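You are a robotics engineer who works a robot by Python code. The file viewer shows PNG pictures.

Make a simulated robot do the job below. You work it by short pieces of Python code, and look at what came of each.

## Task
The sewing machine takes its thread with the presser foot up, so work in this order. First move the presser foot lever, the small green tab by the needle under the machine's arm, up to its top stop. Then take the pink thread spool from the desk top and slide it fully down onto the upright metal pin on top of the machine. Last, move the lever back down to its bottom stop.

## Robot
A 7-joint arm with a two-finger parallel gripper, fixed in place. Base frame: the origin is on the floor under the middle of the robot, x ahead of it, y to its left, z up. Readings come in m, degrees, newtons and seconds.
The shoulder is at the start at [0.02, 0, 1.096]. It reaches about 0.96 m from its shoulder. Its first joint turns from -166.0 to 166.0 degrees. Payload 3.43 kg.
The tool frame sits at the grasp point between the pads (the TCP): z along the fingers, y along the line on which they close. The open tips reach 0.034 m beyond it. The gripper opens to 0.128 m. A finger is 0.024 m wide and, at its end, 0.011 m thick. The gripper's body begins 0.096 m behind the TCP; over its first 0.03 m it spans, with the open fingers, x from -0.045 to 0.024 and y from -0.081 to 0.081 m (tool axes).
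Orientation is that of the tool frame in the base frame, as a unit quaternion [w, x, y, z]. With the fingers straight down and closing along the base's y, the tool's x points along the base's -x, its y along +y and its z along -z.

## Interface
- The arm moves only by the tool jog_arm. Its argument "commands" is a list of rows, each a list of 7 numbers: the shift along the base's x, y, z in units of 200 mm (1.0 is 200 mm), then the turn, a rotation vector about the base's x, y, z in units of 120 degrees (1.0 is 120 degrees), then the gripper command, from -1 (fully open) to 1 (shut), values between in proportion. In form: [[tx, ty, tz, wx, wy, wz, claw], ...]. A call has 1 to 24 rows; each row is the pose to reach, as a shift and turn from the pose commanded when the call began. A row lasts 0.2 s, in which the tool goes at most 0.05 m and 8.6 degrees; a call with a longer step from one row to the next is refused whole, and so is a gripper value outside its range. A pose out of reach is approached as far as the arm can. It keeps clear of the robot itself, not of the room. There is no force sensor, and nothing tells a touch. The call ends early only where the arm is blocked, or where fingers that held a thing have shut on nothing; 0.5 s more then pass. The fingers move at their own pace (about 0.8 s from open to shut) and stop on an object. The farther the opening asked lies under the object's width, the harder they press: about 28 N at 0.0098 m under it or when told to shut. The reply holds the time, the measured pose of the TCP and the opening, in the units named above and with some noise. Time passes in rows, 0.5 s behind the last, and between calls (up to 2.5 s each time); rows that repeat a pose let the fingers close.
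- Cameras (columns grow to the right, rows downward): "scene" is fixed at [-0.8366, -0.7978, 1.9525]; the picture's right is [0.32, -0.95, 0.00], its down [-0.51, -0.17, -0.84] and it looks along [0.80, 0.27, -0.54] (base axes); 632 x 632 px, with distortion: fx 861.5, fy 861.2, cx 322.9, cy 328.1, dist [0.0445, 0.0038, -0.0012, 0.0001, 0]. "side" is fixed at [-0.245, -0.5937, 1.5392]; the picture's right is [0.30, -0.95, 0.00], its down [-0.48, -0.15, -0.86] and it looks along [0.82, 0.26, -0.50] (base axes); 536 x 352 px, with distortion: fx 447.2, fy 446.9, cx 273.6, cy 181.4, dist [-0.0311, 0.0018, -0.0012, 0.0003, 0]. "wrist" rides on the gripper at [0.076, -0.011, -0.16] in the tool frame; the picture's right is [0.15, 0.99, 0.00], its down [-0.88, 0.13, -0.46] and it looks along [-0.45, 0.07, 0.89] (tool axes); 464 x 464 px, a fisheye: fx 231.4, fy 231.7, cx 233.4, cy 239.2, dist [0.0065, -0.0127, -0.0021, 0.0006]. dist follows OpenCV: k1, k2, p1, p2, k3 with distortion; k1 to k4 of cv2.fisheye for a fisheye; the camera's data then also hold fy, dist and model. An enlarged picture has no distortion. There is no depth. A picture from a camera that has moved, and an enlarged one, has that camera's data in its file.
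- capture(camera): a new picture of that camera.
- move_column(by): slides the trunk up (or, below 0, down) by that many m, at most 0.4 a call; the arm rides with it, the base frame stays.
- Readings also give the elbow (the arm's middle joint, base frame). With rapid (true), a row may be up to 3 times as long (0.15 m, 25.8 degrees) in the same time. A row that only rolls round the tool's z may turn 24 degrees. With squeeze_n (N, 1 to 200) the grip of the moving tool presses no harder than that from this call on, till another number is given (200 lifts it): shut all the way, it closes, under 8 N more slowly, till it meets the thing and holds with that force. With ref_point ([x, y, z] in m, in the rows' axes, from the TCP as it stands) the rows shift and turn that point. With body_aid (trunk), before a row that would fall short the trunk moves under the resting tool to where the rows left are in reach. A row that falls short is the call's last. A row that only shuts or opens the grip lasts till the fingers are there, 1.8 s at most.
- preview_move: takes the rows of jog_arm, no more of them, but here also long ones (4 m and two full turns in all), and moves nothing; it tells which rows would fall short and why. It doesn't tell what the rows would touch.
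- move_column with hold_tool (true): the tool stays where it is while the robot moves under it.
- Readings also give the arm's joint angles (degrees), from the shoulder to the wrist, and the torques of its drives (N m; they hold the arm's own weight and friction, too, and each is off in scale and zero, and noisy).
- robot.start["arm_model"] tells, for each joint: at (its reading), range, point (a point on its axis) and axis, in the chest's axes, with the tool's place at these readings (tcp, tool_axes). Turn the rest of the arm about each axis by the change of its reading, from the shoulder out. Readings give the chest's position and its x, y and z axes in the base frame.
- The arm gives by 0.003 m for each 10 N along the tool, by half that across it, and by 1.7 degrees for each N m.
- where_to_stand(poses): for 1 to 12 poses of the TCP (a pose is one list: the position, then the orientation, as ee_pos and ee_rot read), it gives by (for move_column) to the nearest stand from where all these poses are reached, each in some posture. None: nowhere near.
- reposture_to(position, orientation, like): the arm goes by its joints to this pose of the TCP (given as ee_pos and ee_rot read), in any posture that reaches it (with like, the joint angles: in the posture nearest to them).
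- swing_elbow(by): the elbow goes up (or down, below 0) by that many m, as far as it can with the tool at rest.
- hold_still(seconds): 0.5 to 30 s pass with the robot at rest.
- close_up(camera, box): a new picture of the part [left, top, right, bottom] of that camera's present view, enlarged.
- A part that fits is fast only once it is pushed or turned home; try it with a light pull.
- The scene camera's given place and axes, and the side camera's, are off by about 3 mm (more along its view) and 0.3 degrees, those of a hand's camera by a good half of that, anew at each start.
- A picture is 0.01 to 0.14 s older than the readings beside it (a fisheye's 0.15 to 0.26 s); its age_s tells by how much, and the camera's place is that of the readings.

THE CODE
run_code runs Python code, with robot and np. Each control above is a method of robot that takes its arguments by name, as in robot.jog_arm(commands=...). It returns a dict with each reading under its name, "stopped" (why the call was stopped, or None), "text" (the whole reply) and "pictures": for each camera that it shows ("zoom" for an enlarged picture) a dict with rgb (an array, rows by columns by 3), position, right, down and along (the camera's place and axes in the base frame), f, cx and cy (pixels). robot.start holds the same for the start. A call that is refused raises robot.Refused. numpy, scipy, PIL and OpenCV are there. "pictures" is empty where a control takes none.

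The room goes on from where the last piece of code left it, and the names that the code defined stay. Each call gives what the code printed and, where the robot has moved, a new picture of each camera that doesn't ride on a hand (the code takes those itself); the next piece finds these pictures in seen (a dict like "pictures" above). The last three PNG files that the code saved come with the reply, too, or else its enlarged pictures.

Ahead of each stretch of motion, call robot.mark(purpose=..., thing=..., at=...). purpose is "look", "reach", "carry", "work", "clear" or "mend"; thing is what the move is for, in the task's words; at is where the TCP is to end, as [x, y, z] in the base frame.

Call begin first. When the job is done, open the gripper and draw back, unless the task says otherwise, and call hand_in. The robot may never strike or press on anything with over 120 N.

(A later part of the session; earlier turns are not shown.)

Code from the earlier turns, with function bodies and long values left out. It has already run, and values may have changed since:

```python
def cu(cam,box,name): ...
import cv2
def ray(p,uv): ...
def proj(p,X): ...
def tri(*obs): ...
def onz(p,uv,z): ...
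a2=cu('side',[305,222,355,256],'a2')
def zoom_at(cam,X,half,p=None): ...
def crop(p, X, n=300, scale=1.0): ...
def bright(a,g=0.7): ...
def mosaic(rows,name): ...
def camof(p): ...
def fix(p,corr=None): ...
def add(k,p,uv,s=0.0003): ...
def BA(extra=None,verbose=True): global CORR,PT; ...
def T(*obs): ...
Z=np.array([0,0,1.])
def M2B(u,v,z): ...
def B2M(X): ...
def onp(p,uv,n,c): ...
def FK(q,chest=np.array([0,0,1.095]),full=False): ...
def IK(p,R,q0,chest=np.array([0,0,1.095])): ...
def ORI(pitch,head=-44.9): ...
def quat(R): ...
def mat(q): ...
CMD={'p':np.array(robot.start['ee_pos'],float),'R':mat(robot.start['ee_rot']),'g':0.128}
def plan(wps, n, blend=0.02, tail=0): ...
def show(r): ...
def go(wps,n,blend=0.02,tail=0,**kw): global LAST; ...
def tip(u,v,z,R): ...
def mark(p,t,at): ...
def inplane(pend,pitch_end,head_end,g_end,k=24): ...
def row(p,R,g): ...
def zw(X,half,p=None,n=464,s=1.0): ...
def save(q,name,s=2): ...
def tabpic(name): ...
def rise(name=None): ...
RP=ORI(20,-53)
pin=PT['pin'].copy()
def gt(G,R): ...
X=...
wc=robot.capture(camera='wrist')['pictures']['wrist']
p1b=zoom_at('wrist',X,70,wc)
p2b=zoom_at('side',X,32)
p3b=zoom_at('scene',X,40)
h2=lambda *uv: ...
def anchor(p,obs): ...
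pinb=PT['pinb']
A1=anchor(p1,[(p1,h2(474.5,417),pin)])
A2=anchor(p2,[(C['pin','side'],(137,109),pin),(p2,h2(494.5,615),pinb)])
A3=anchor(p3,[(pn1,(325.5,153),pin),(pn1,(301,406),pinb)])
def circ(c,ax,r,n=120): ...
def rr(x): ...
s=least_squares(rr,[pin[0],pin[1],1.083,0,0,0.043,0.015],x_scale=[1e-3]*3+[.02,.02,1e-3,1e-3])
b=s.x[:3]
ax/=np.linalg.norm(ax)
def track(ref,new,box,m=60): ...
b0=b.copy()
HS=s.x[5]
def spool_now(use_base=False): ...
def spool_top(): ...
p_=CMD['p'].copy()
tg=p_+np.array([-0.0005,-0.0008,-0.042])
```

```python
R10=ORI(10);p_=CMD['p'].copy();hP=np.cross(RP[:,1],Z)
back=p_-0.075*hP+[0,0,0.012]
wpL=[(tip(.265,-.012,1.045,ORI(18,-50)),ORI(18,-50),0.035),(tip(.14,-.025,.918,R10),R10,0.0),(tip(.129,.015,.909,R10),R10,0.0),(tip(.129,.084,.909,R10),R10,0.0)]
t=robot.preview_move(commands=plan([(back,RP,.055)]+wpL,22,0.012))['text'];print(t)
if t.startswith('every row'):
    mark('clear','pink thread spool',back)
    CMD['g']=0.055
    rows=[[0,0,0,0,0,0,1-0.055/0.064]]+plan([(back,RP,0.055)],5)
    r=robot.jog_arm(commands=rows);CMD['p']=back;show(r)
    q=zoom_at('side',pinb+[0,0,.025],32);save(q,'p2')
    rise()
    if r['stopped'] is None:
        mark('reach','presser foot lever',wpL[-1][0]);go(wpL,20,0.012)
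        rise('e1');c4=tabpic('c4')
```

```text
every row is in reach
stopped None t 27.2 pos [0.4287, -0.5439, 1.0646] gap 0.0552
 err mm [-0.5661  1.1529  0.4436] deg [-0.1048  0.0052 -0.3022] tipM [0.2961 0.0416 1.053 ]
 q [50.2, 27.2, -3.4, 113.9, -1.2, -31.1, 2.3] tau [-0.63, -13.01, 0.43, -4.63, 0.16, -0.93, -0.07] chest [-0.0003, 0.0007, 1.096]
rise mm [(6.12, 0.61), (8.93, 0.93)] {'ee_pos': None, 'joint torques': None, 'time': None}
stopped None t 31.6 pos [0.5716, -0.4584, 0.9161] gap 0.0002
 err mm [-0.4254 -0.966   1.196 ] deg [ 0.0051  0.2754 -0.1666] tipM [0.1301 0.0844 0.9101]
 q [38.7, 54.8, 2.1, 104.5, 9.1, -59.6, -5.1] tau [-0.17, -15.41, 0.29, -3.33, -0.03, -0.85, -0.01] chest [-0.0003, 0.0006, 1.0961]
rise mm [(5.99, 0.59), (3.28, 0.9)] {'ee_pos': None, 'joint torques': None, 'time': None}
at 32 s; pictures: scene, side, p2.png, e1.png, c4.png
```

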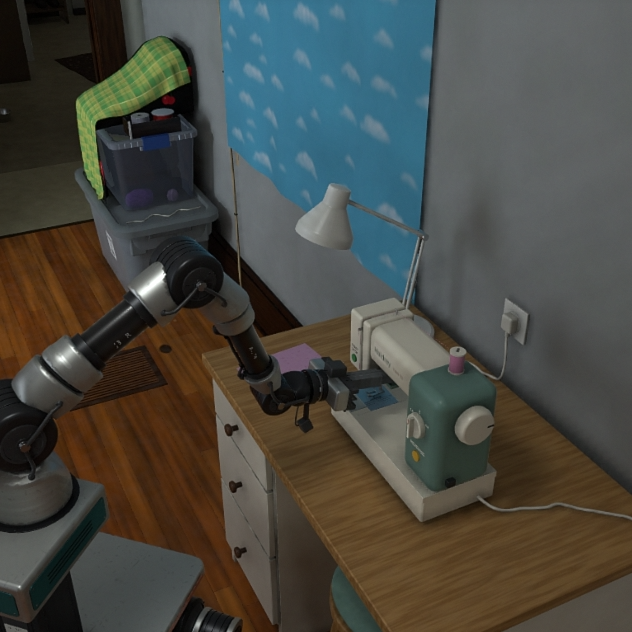

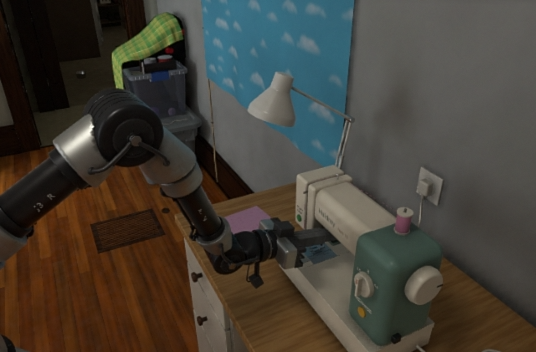

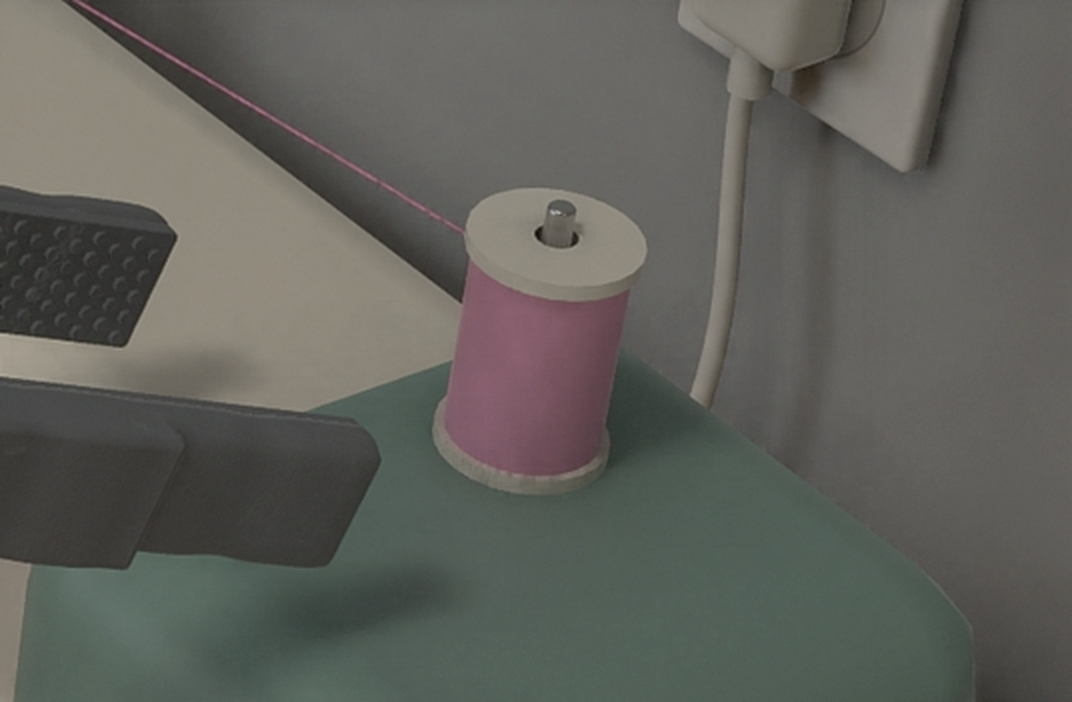

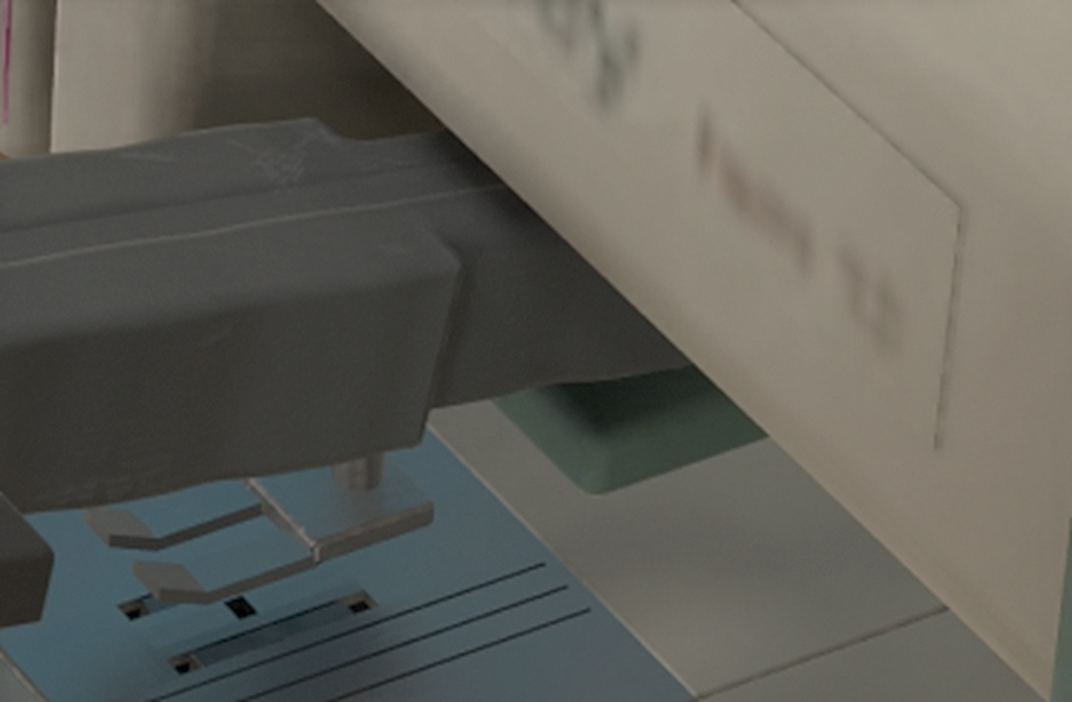

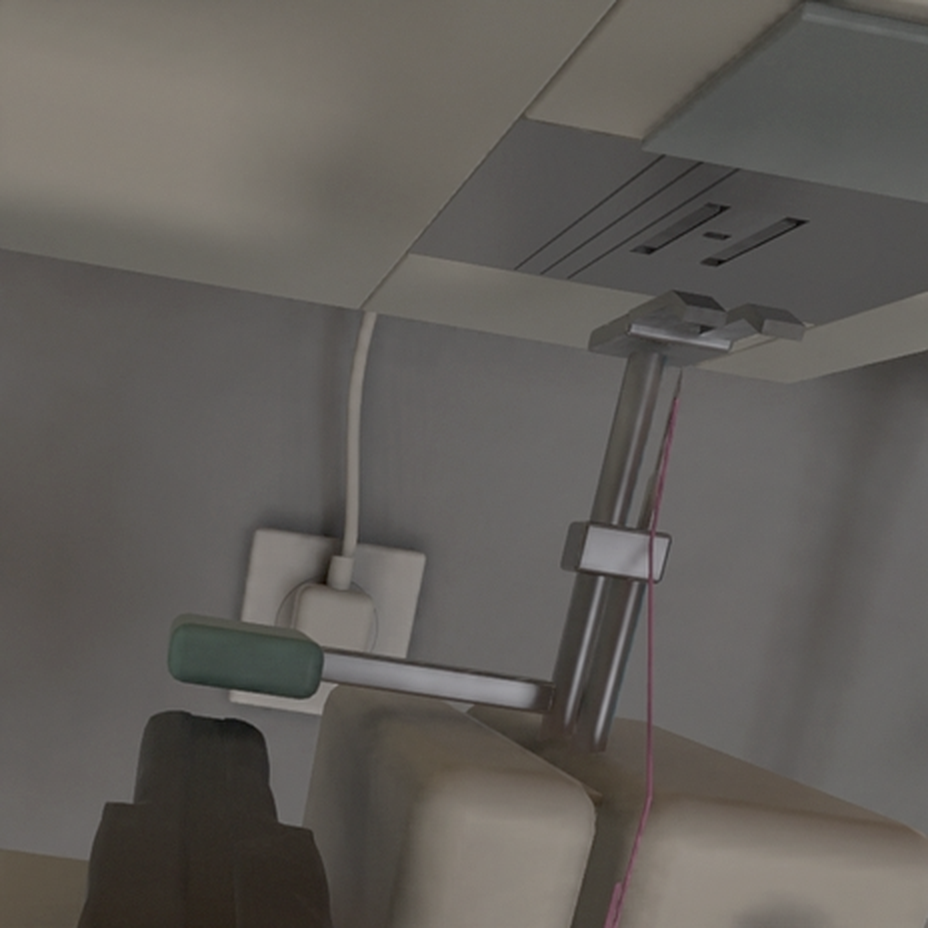

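```python
tg=tip(.129,.084,.885,R10)
mark('work','presser foot lever',tg);go([(tg,R10,0.0)],6)
rise('e1');c5=tabpic('c5');save(a2,'a2_start')
```

```text
stopped None t 33.1 pos [0.5731, -0.4603, 0.8972] gap 0.0002
 err mm [ 1.0746 -2.866   6.296 ] deg [-0.5734 -0.2793 -0.1339] tipM [0.1304 0.0868 0.8916]
 q [38.4, 57.9, 1.9, 103.0, 8.9, -61.9, -4.8] tau [-0.32, -10.98, 0.46, -0.83, 0.03, 0.74, 0.01] chest [-0.0007, 0.001, 1.0963]
rise mm [(-2.3, 0.38), (7.32, 0.8)] {'ee_pos': None, 'joint torques': None, 'time': None}
at 33 s; pictures: scene, side, e1.png, c5.png, a2_start.png
```

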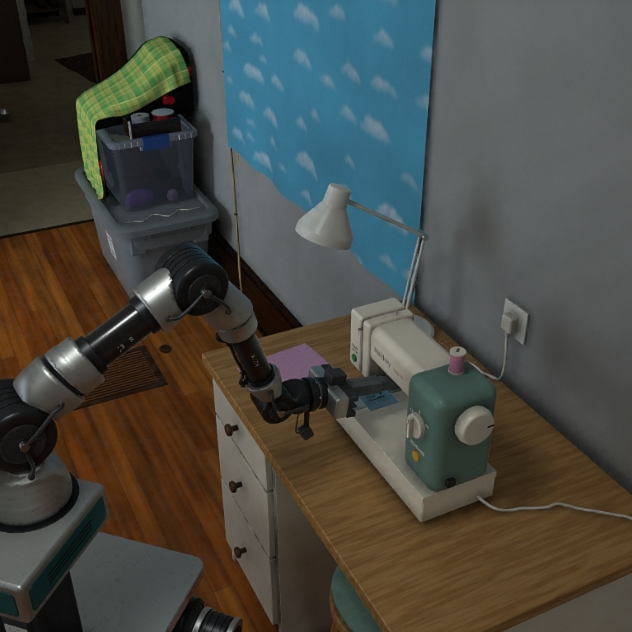

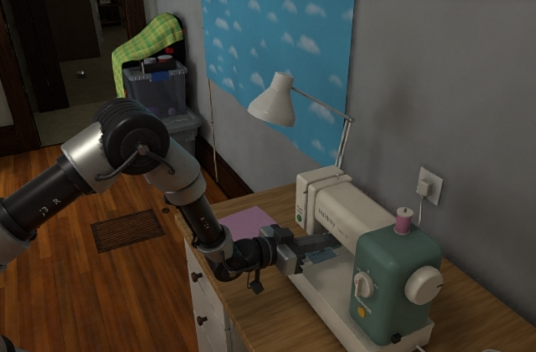

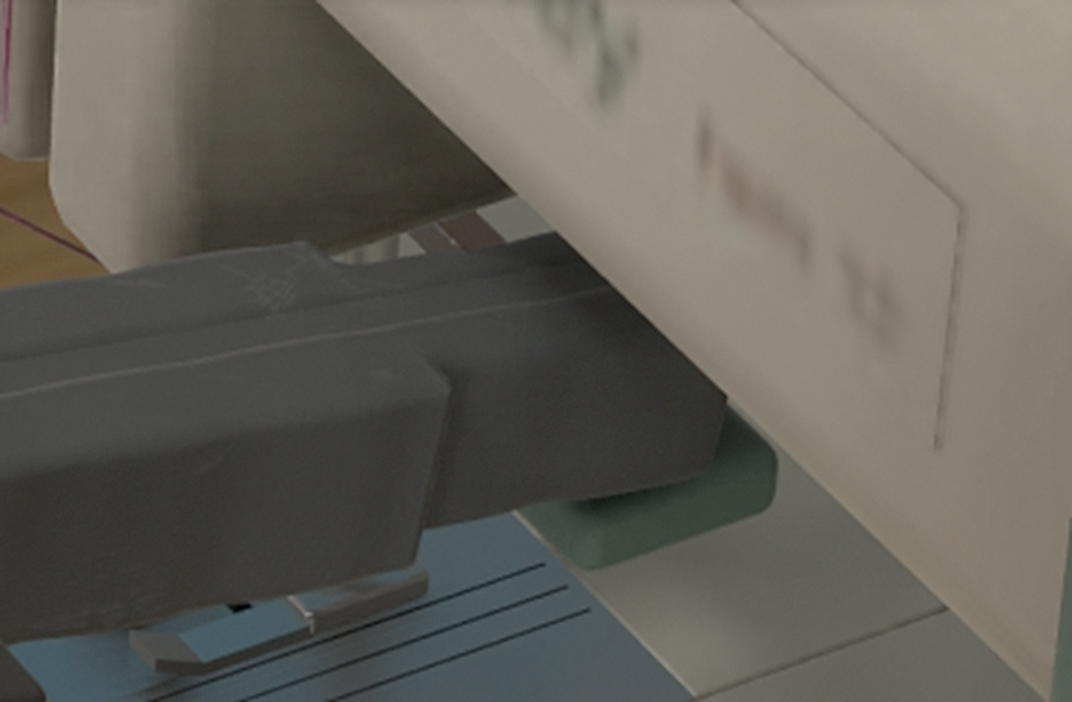

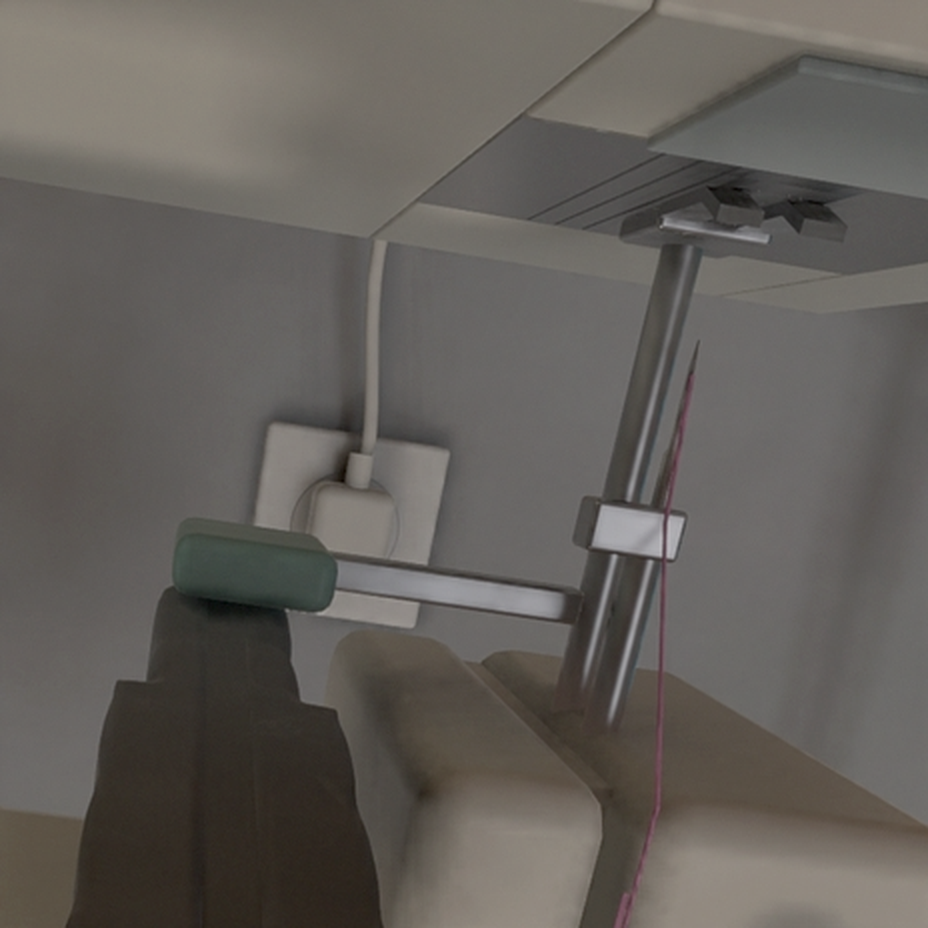

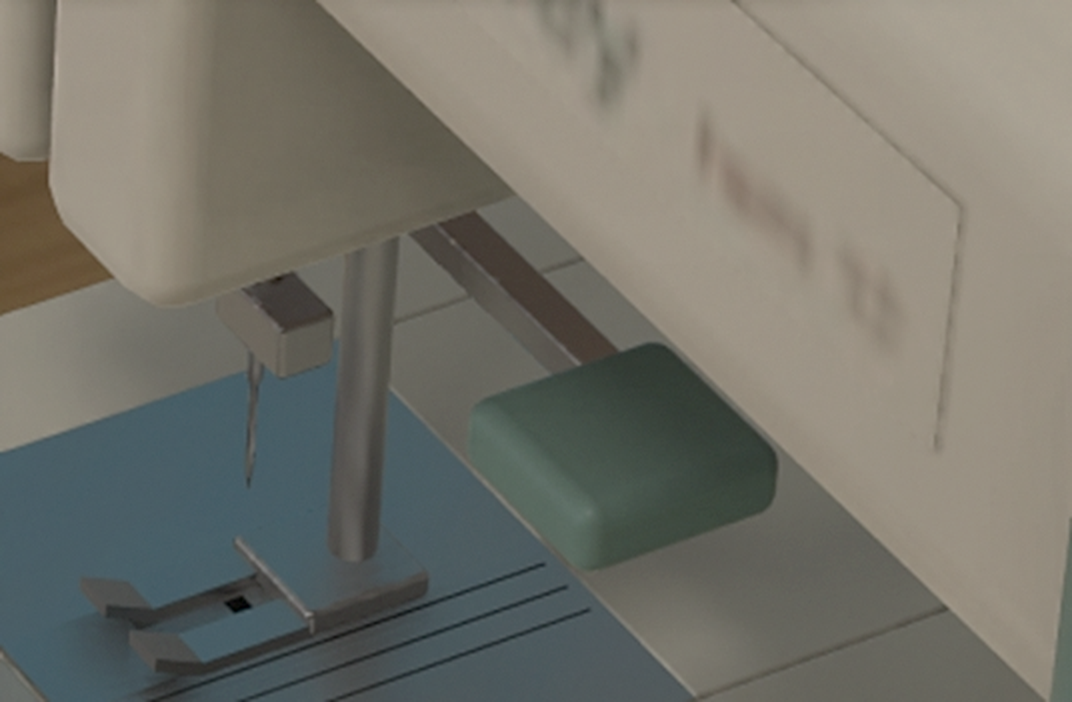

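```python
end=tip(.13,-.11,.96,R10)
wp=[(tip(.129,.080,.901,R10),R10,0.0),(tip(.129,.005,.908,R10),R10,0.0),(end,R10,0.128)]
t=robot.preview_move(commands=plan(wp,12,0.006))['text'];print(t)
if t.startswith('every row'):
    mark('clear','presser foot lever',end);go(wp,12,0.006)
    rise('e1')
    f3=cu('scene',[290,280,530,530],'f3')
    f4=cu('scene',[430,335,485,390],'f4')
```

```text
every row is in reach
stopped None t 36.0 pos [0.434, -0.3216, 0.9656] gap 0.1281
 err mm [ 0.0984 -0.3967 -0.304 ] deg [-0.1785 -0.0134  0.1146] tipM [ 0.1302 -0.1096  0.9598]
 q [36.2, 37.6, 4.6, 143.1, 12.8, -81.1, -2.8] tau [-0.65, -11.27, 0.38, -1.38, 0.05, -0.97, 0.02] chest [-0.0003, 0.0006, 1.096]
rise mm [(0.02, 1.0), (-0.02, 1.0)] {'ee_pos': None, 'joint torques': None, 'time': None}
at 36 s; pictures: scene, side, e1.png, f3.png, f4.png
```

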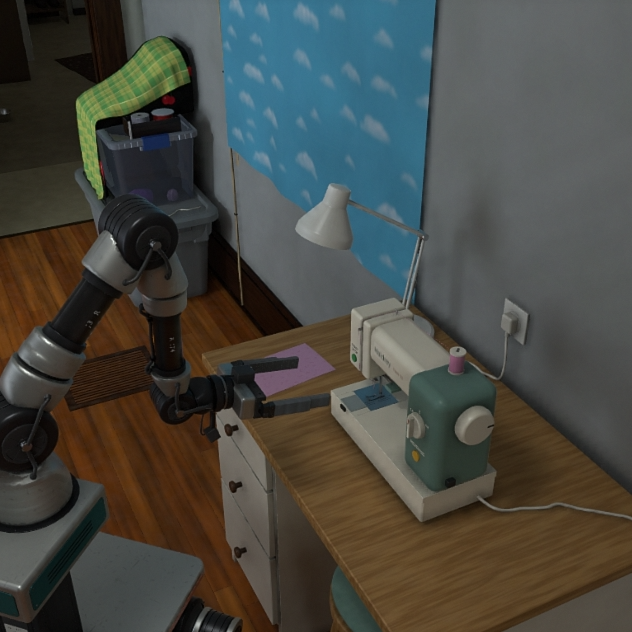

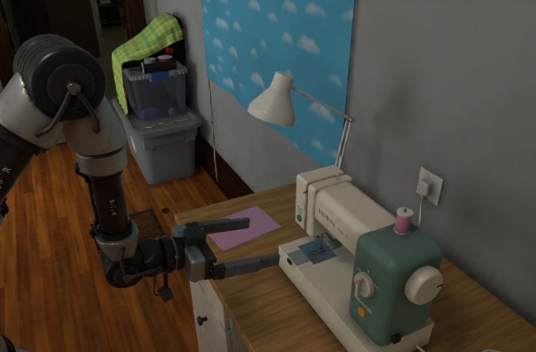

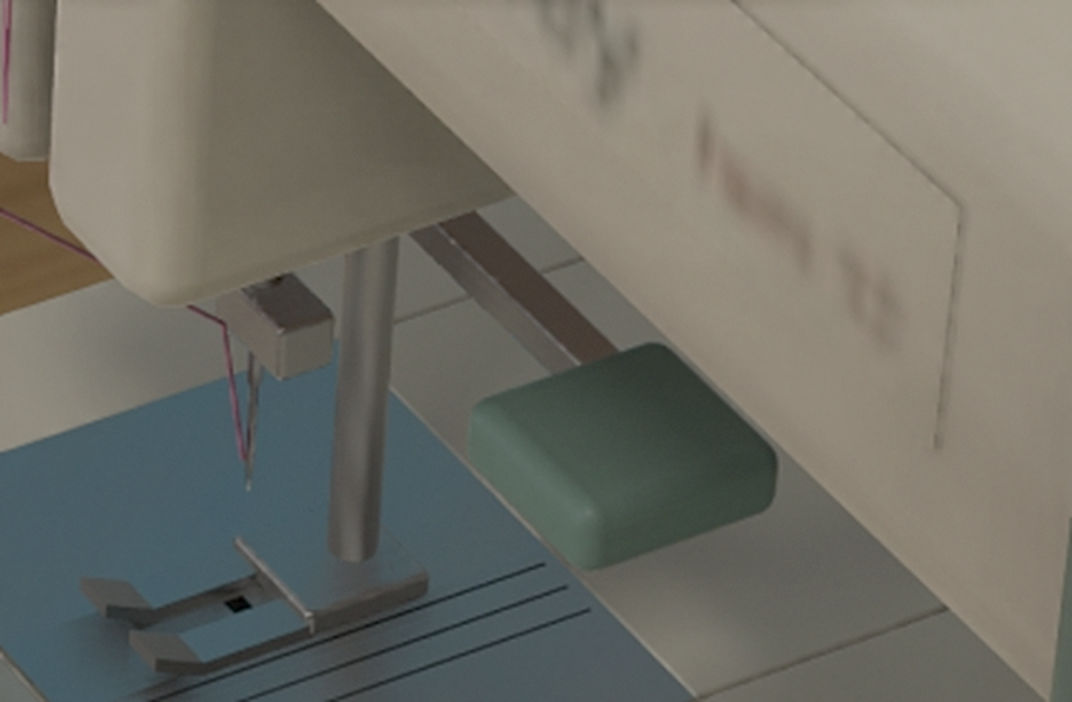

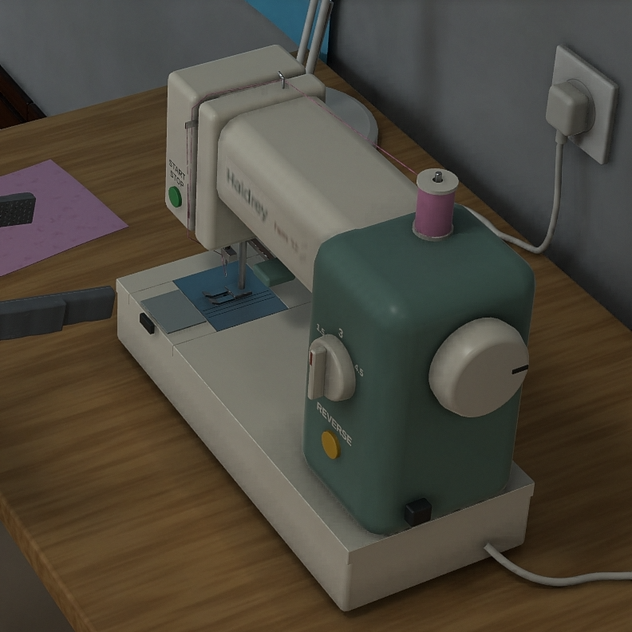

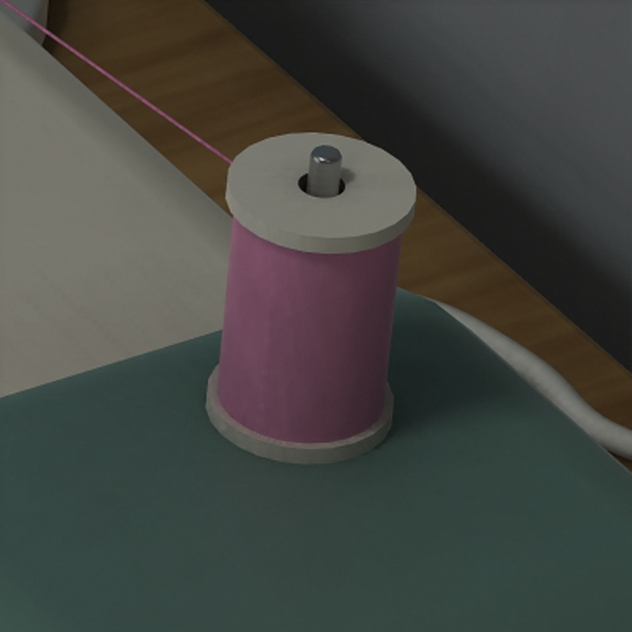

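Request:
hand_in()

```text
Handed in.
```

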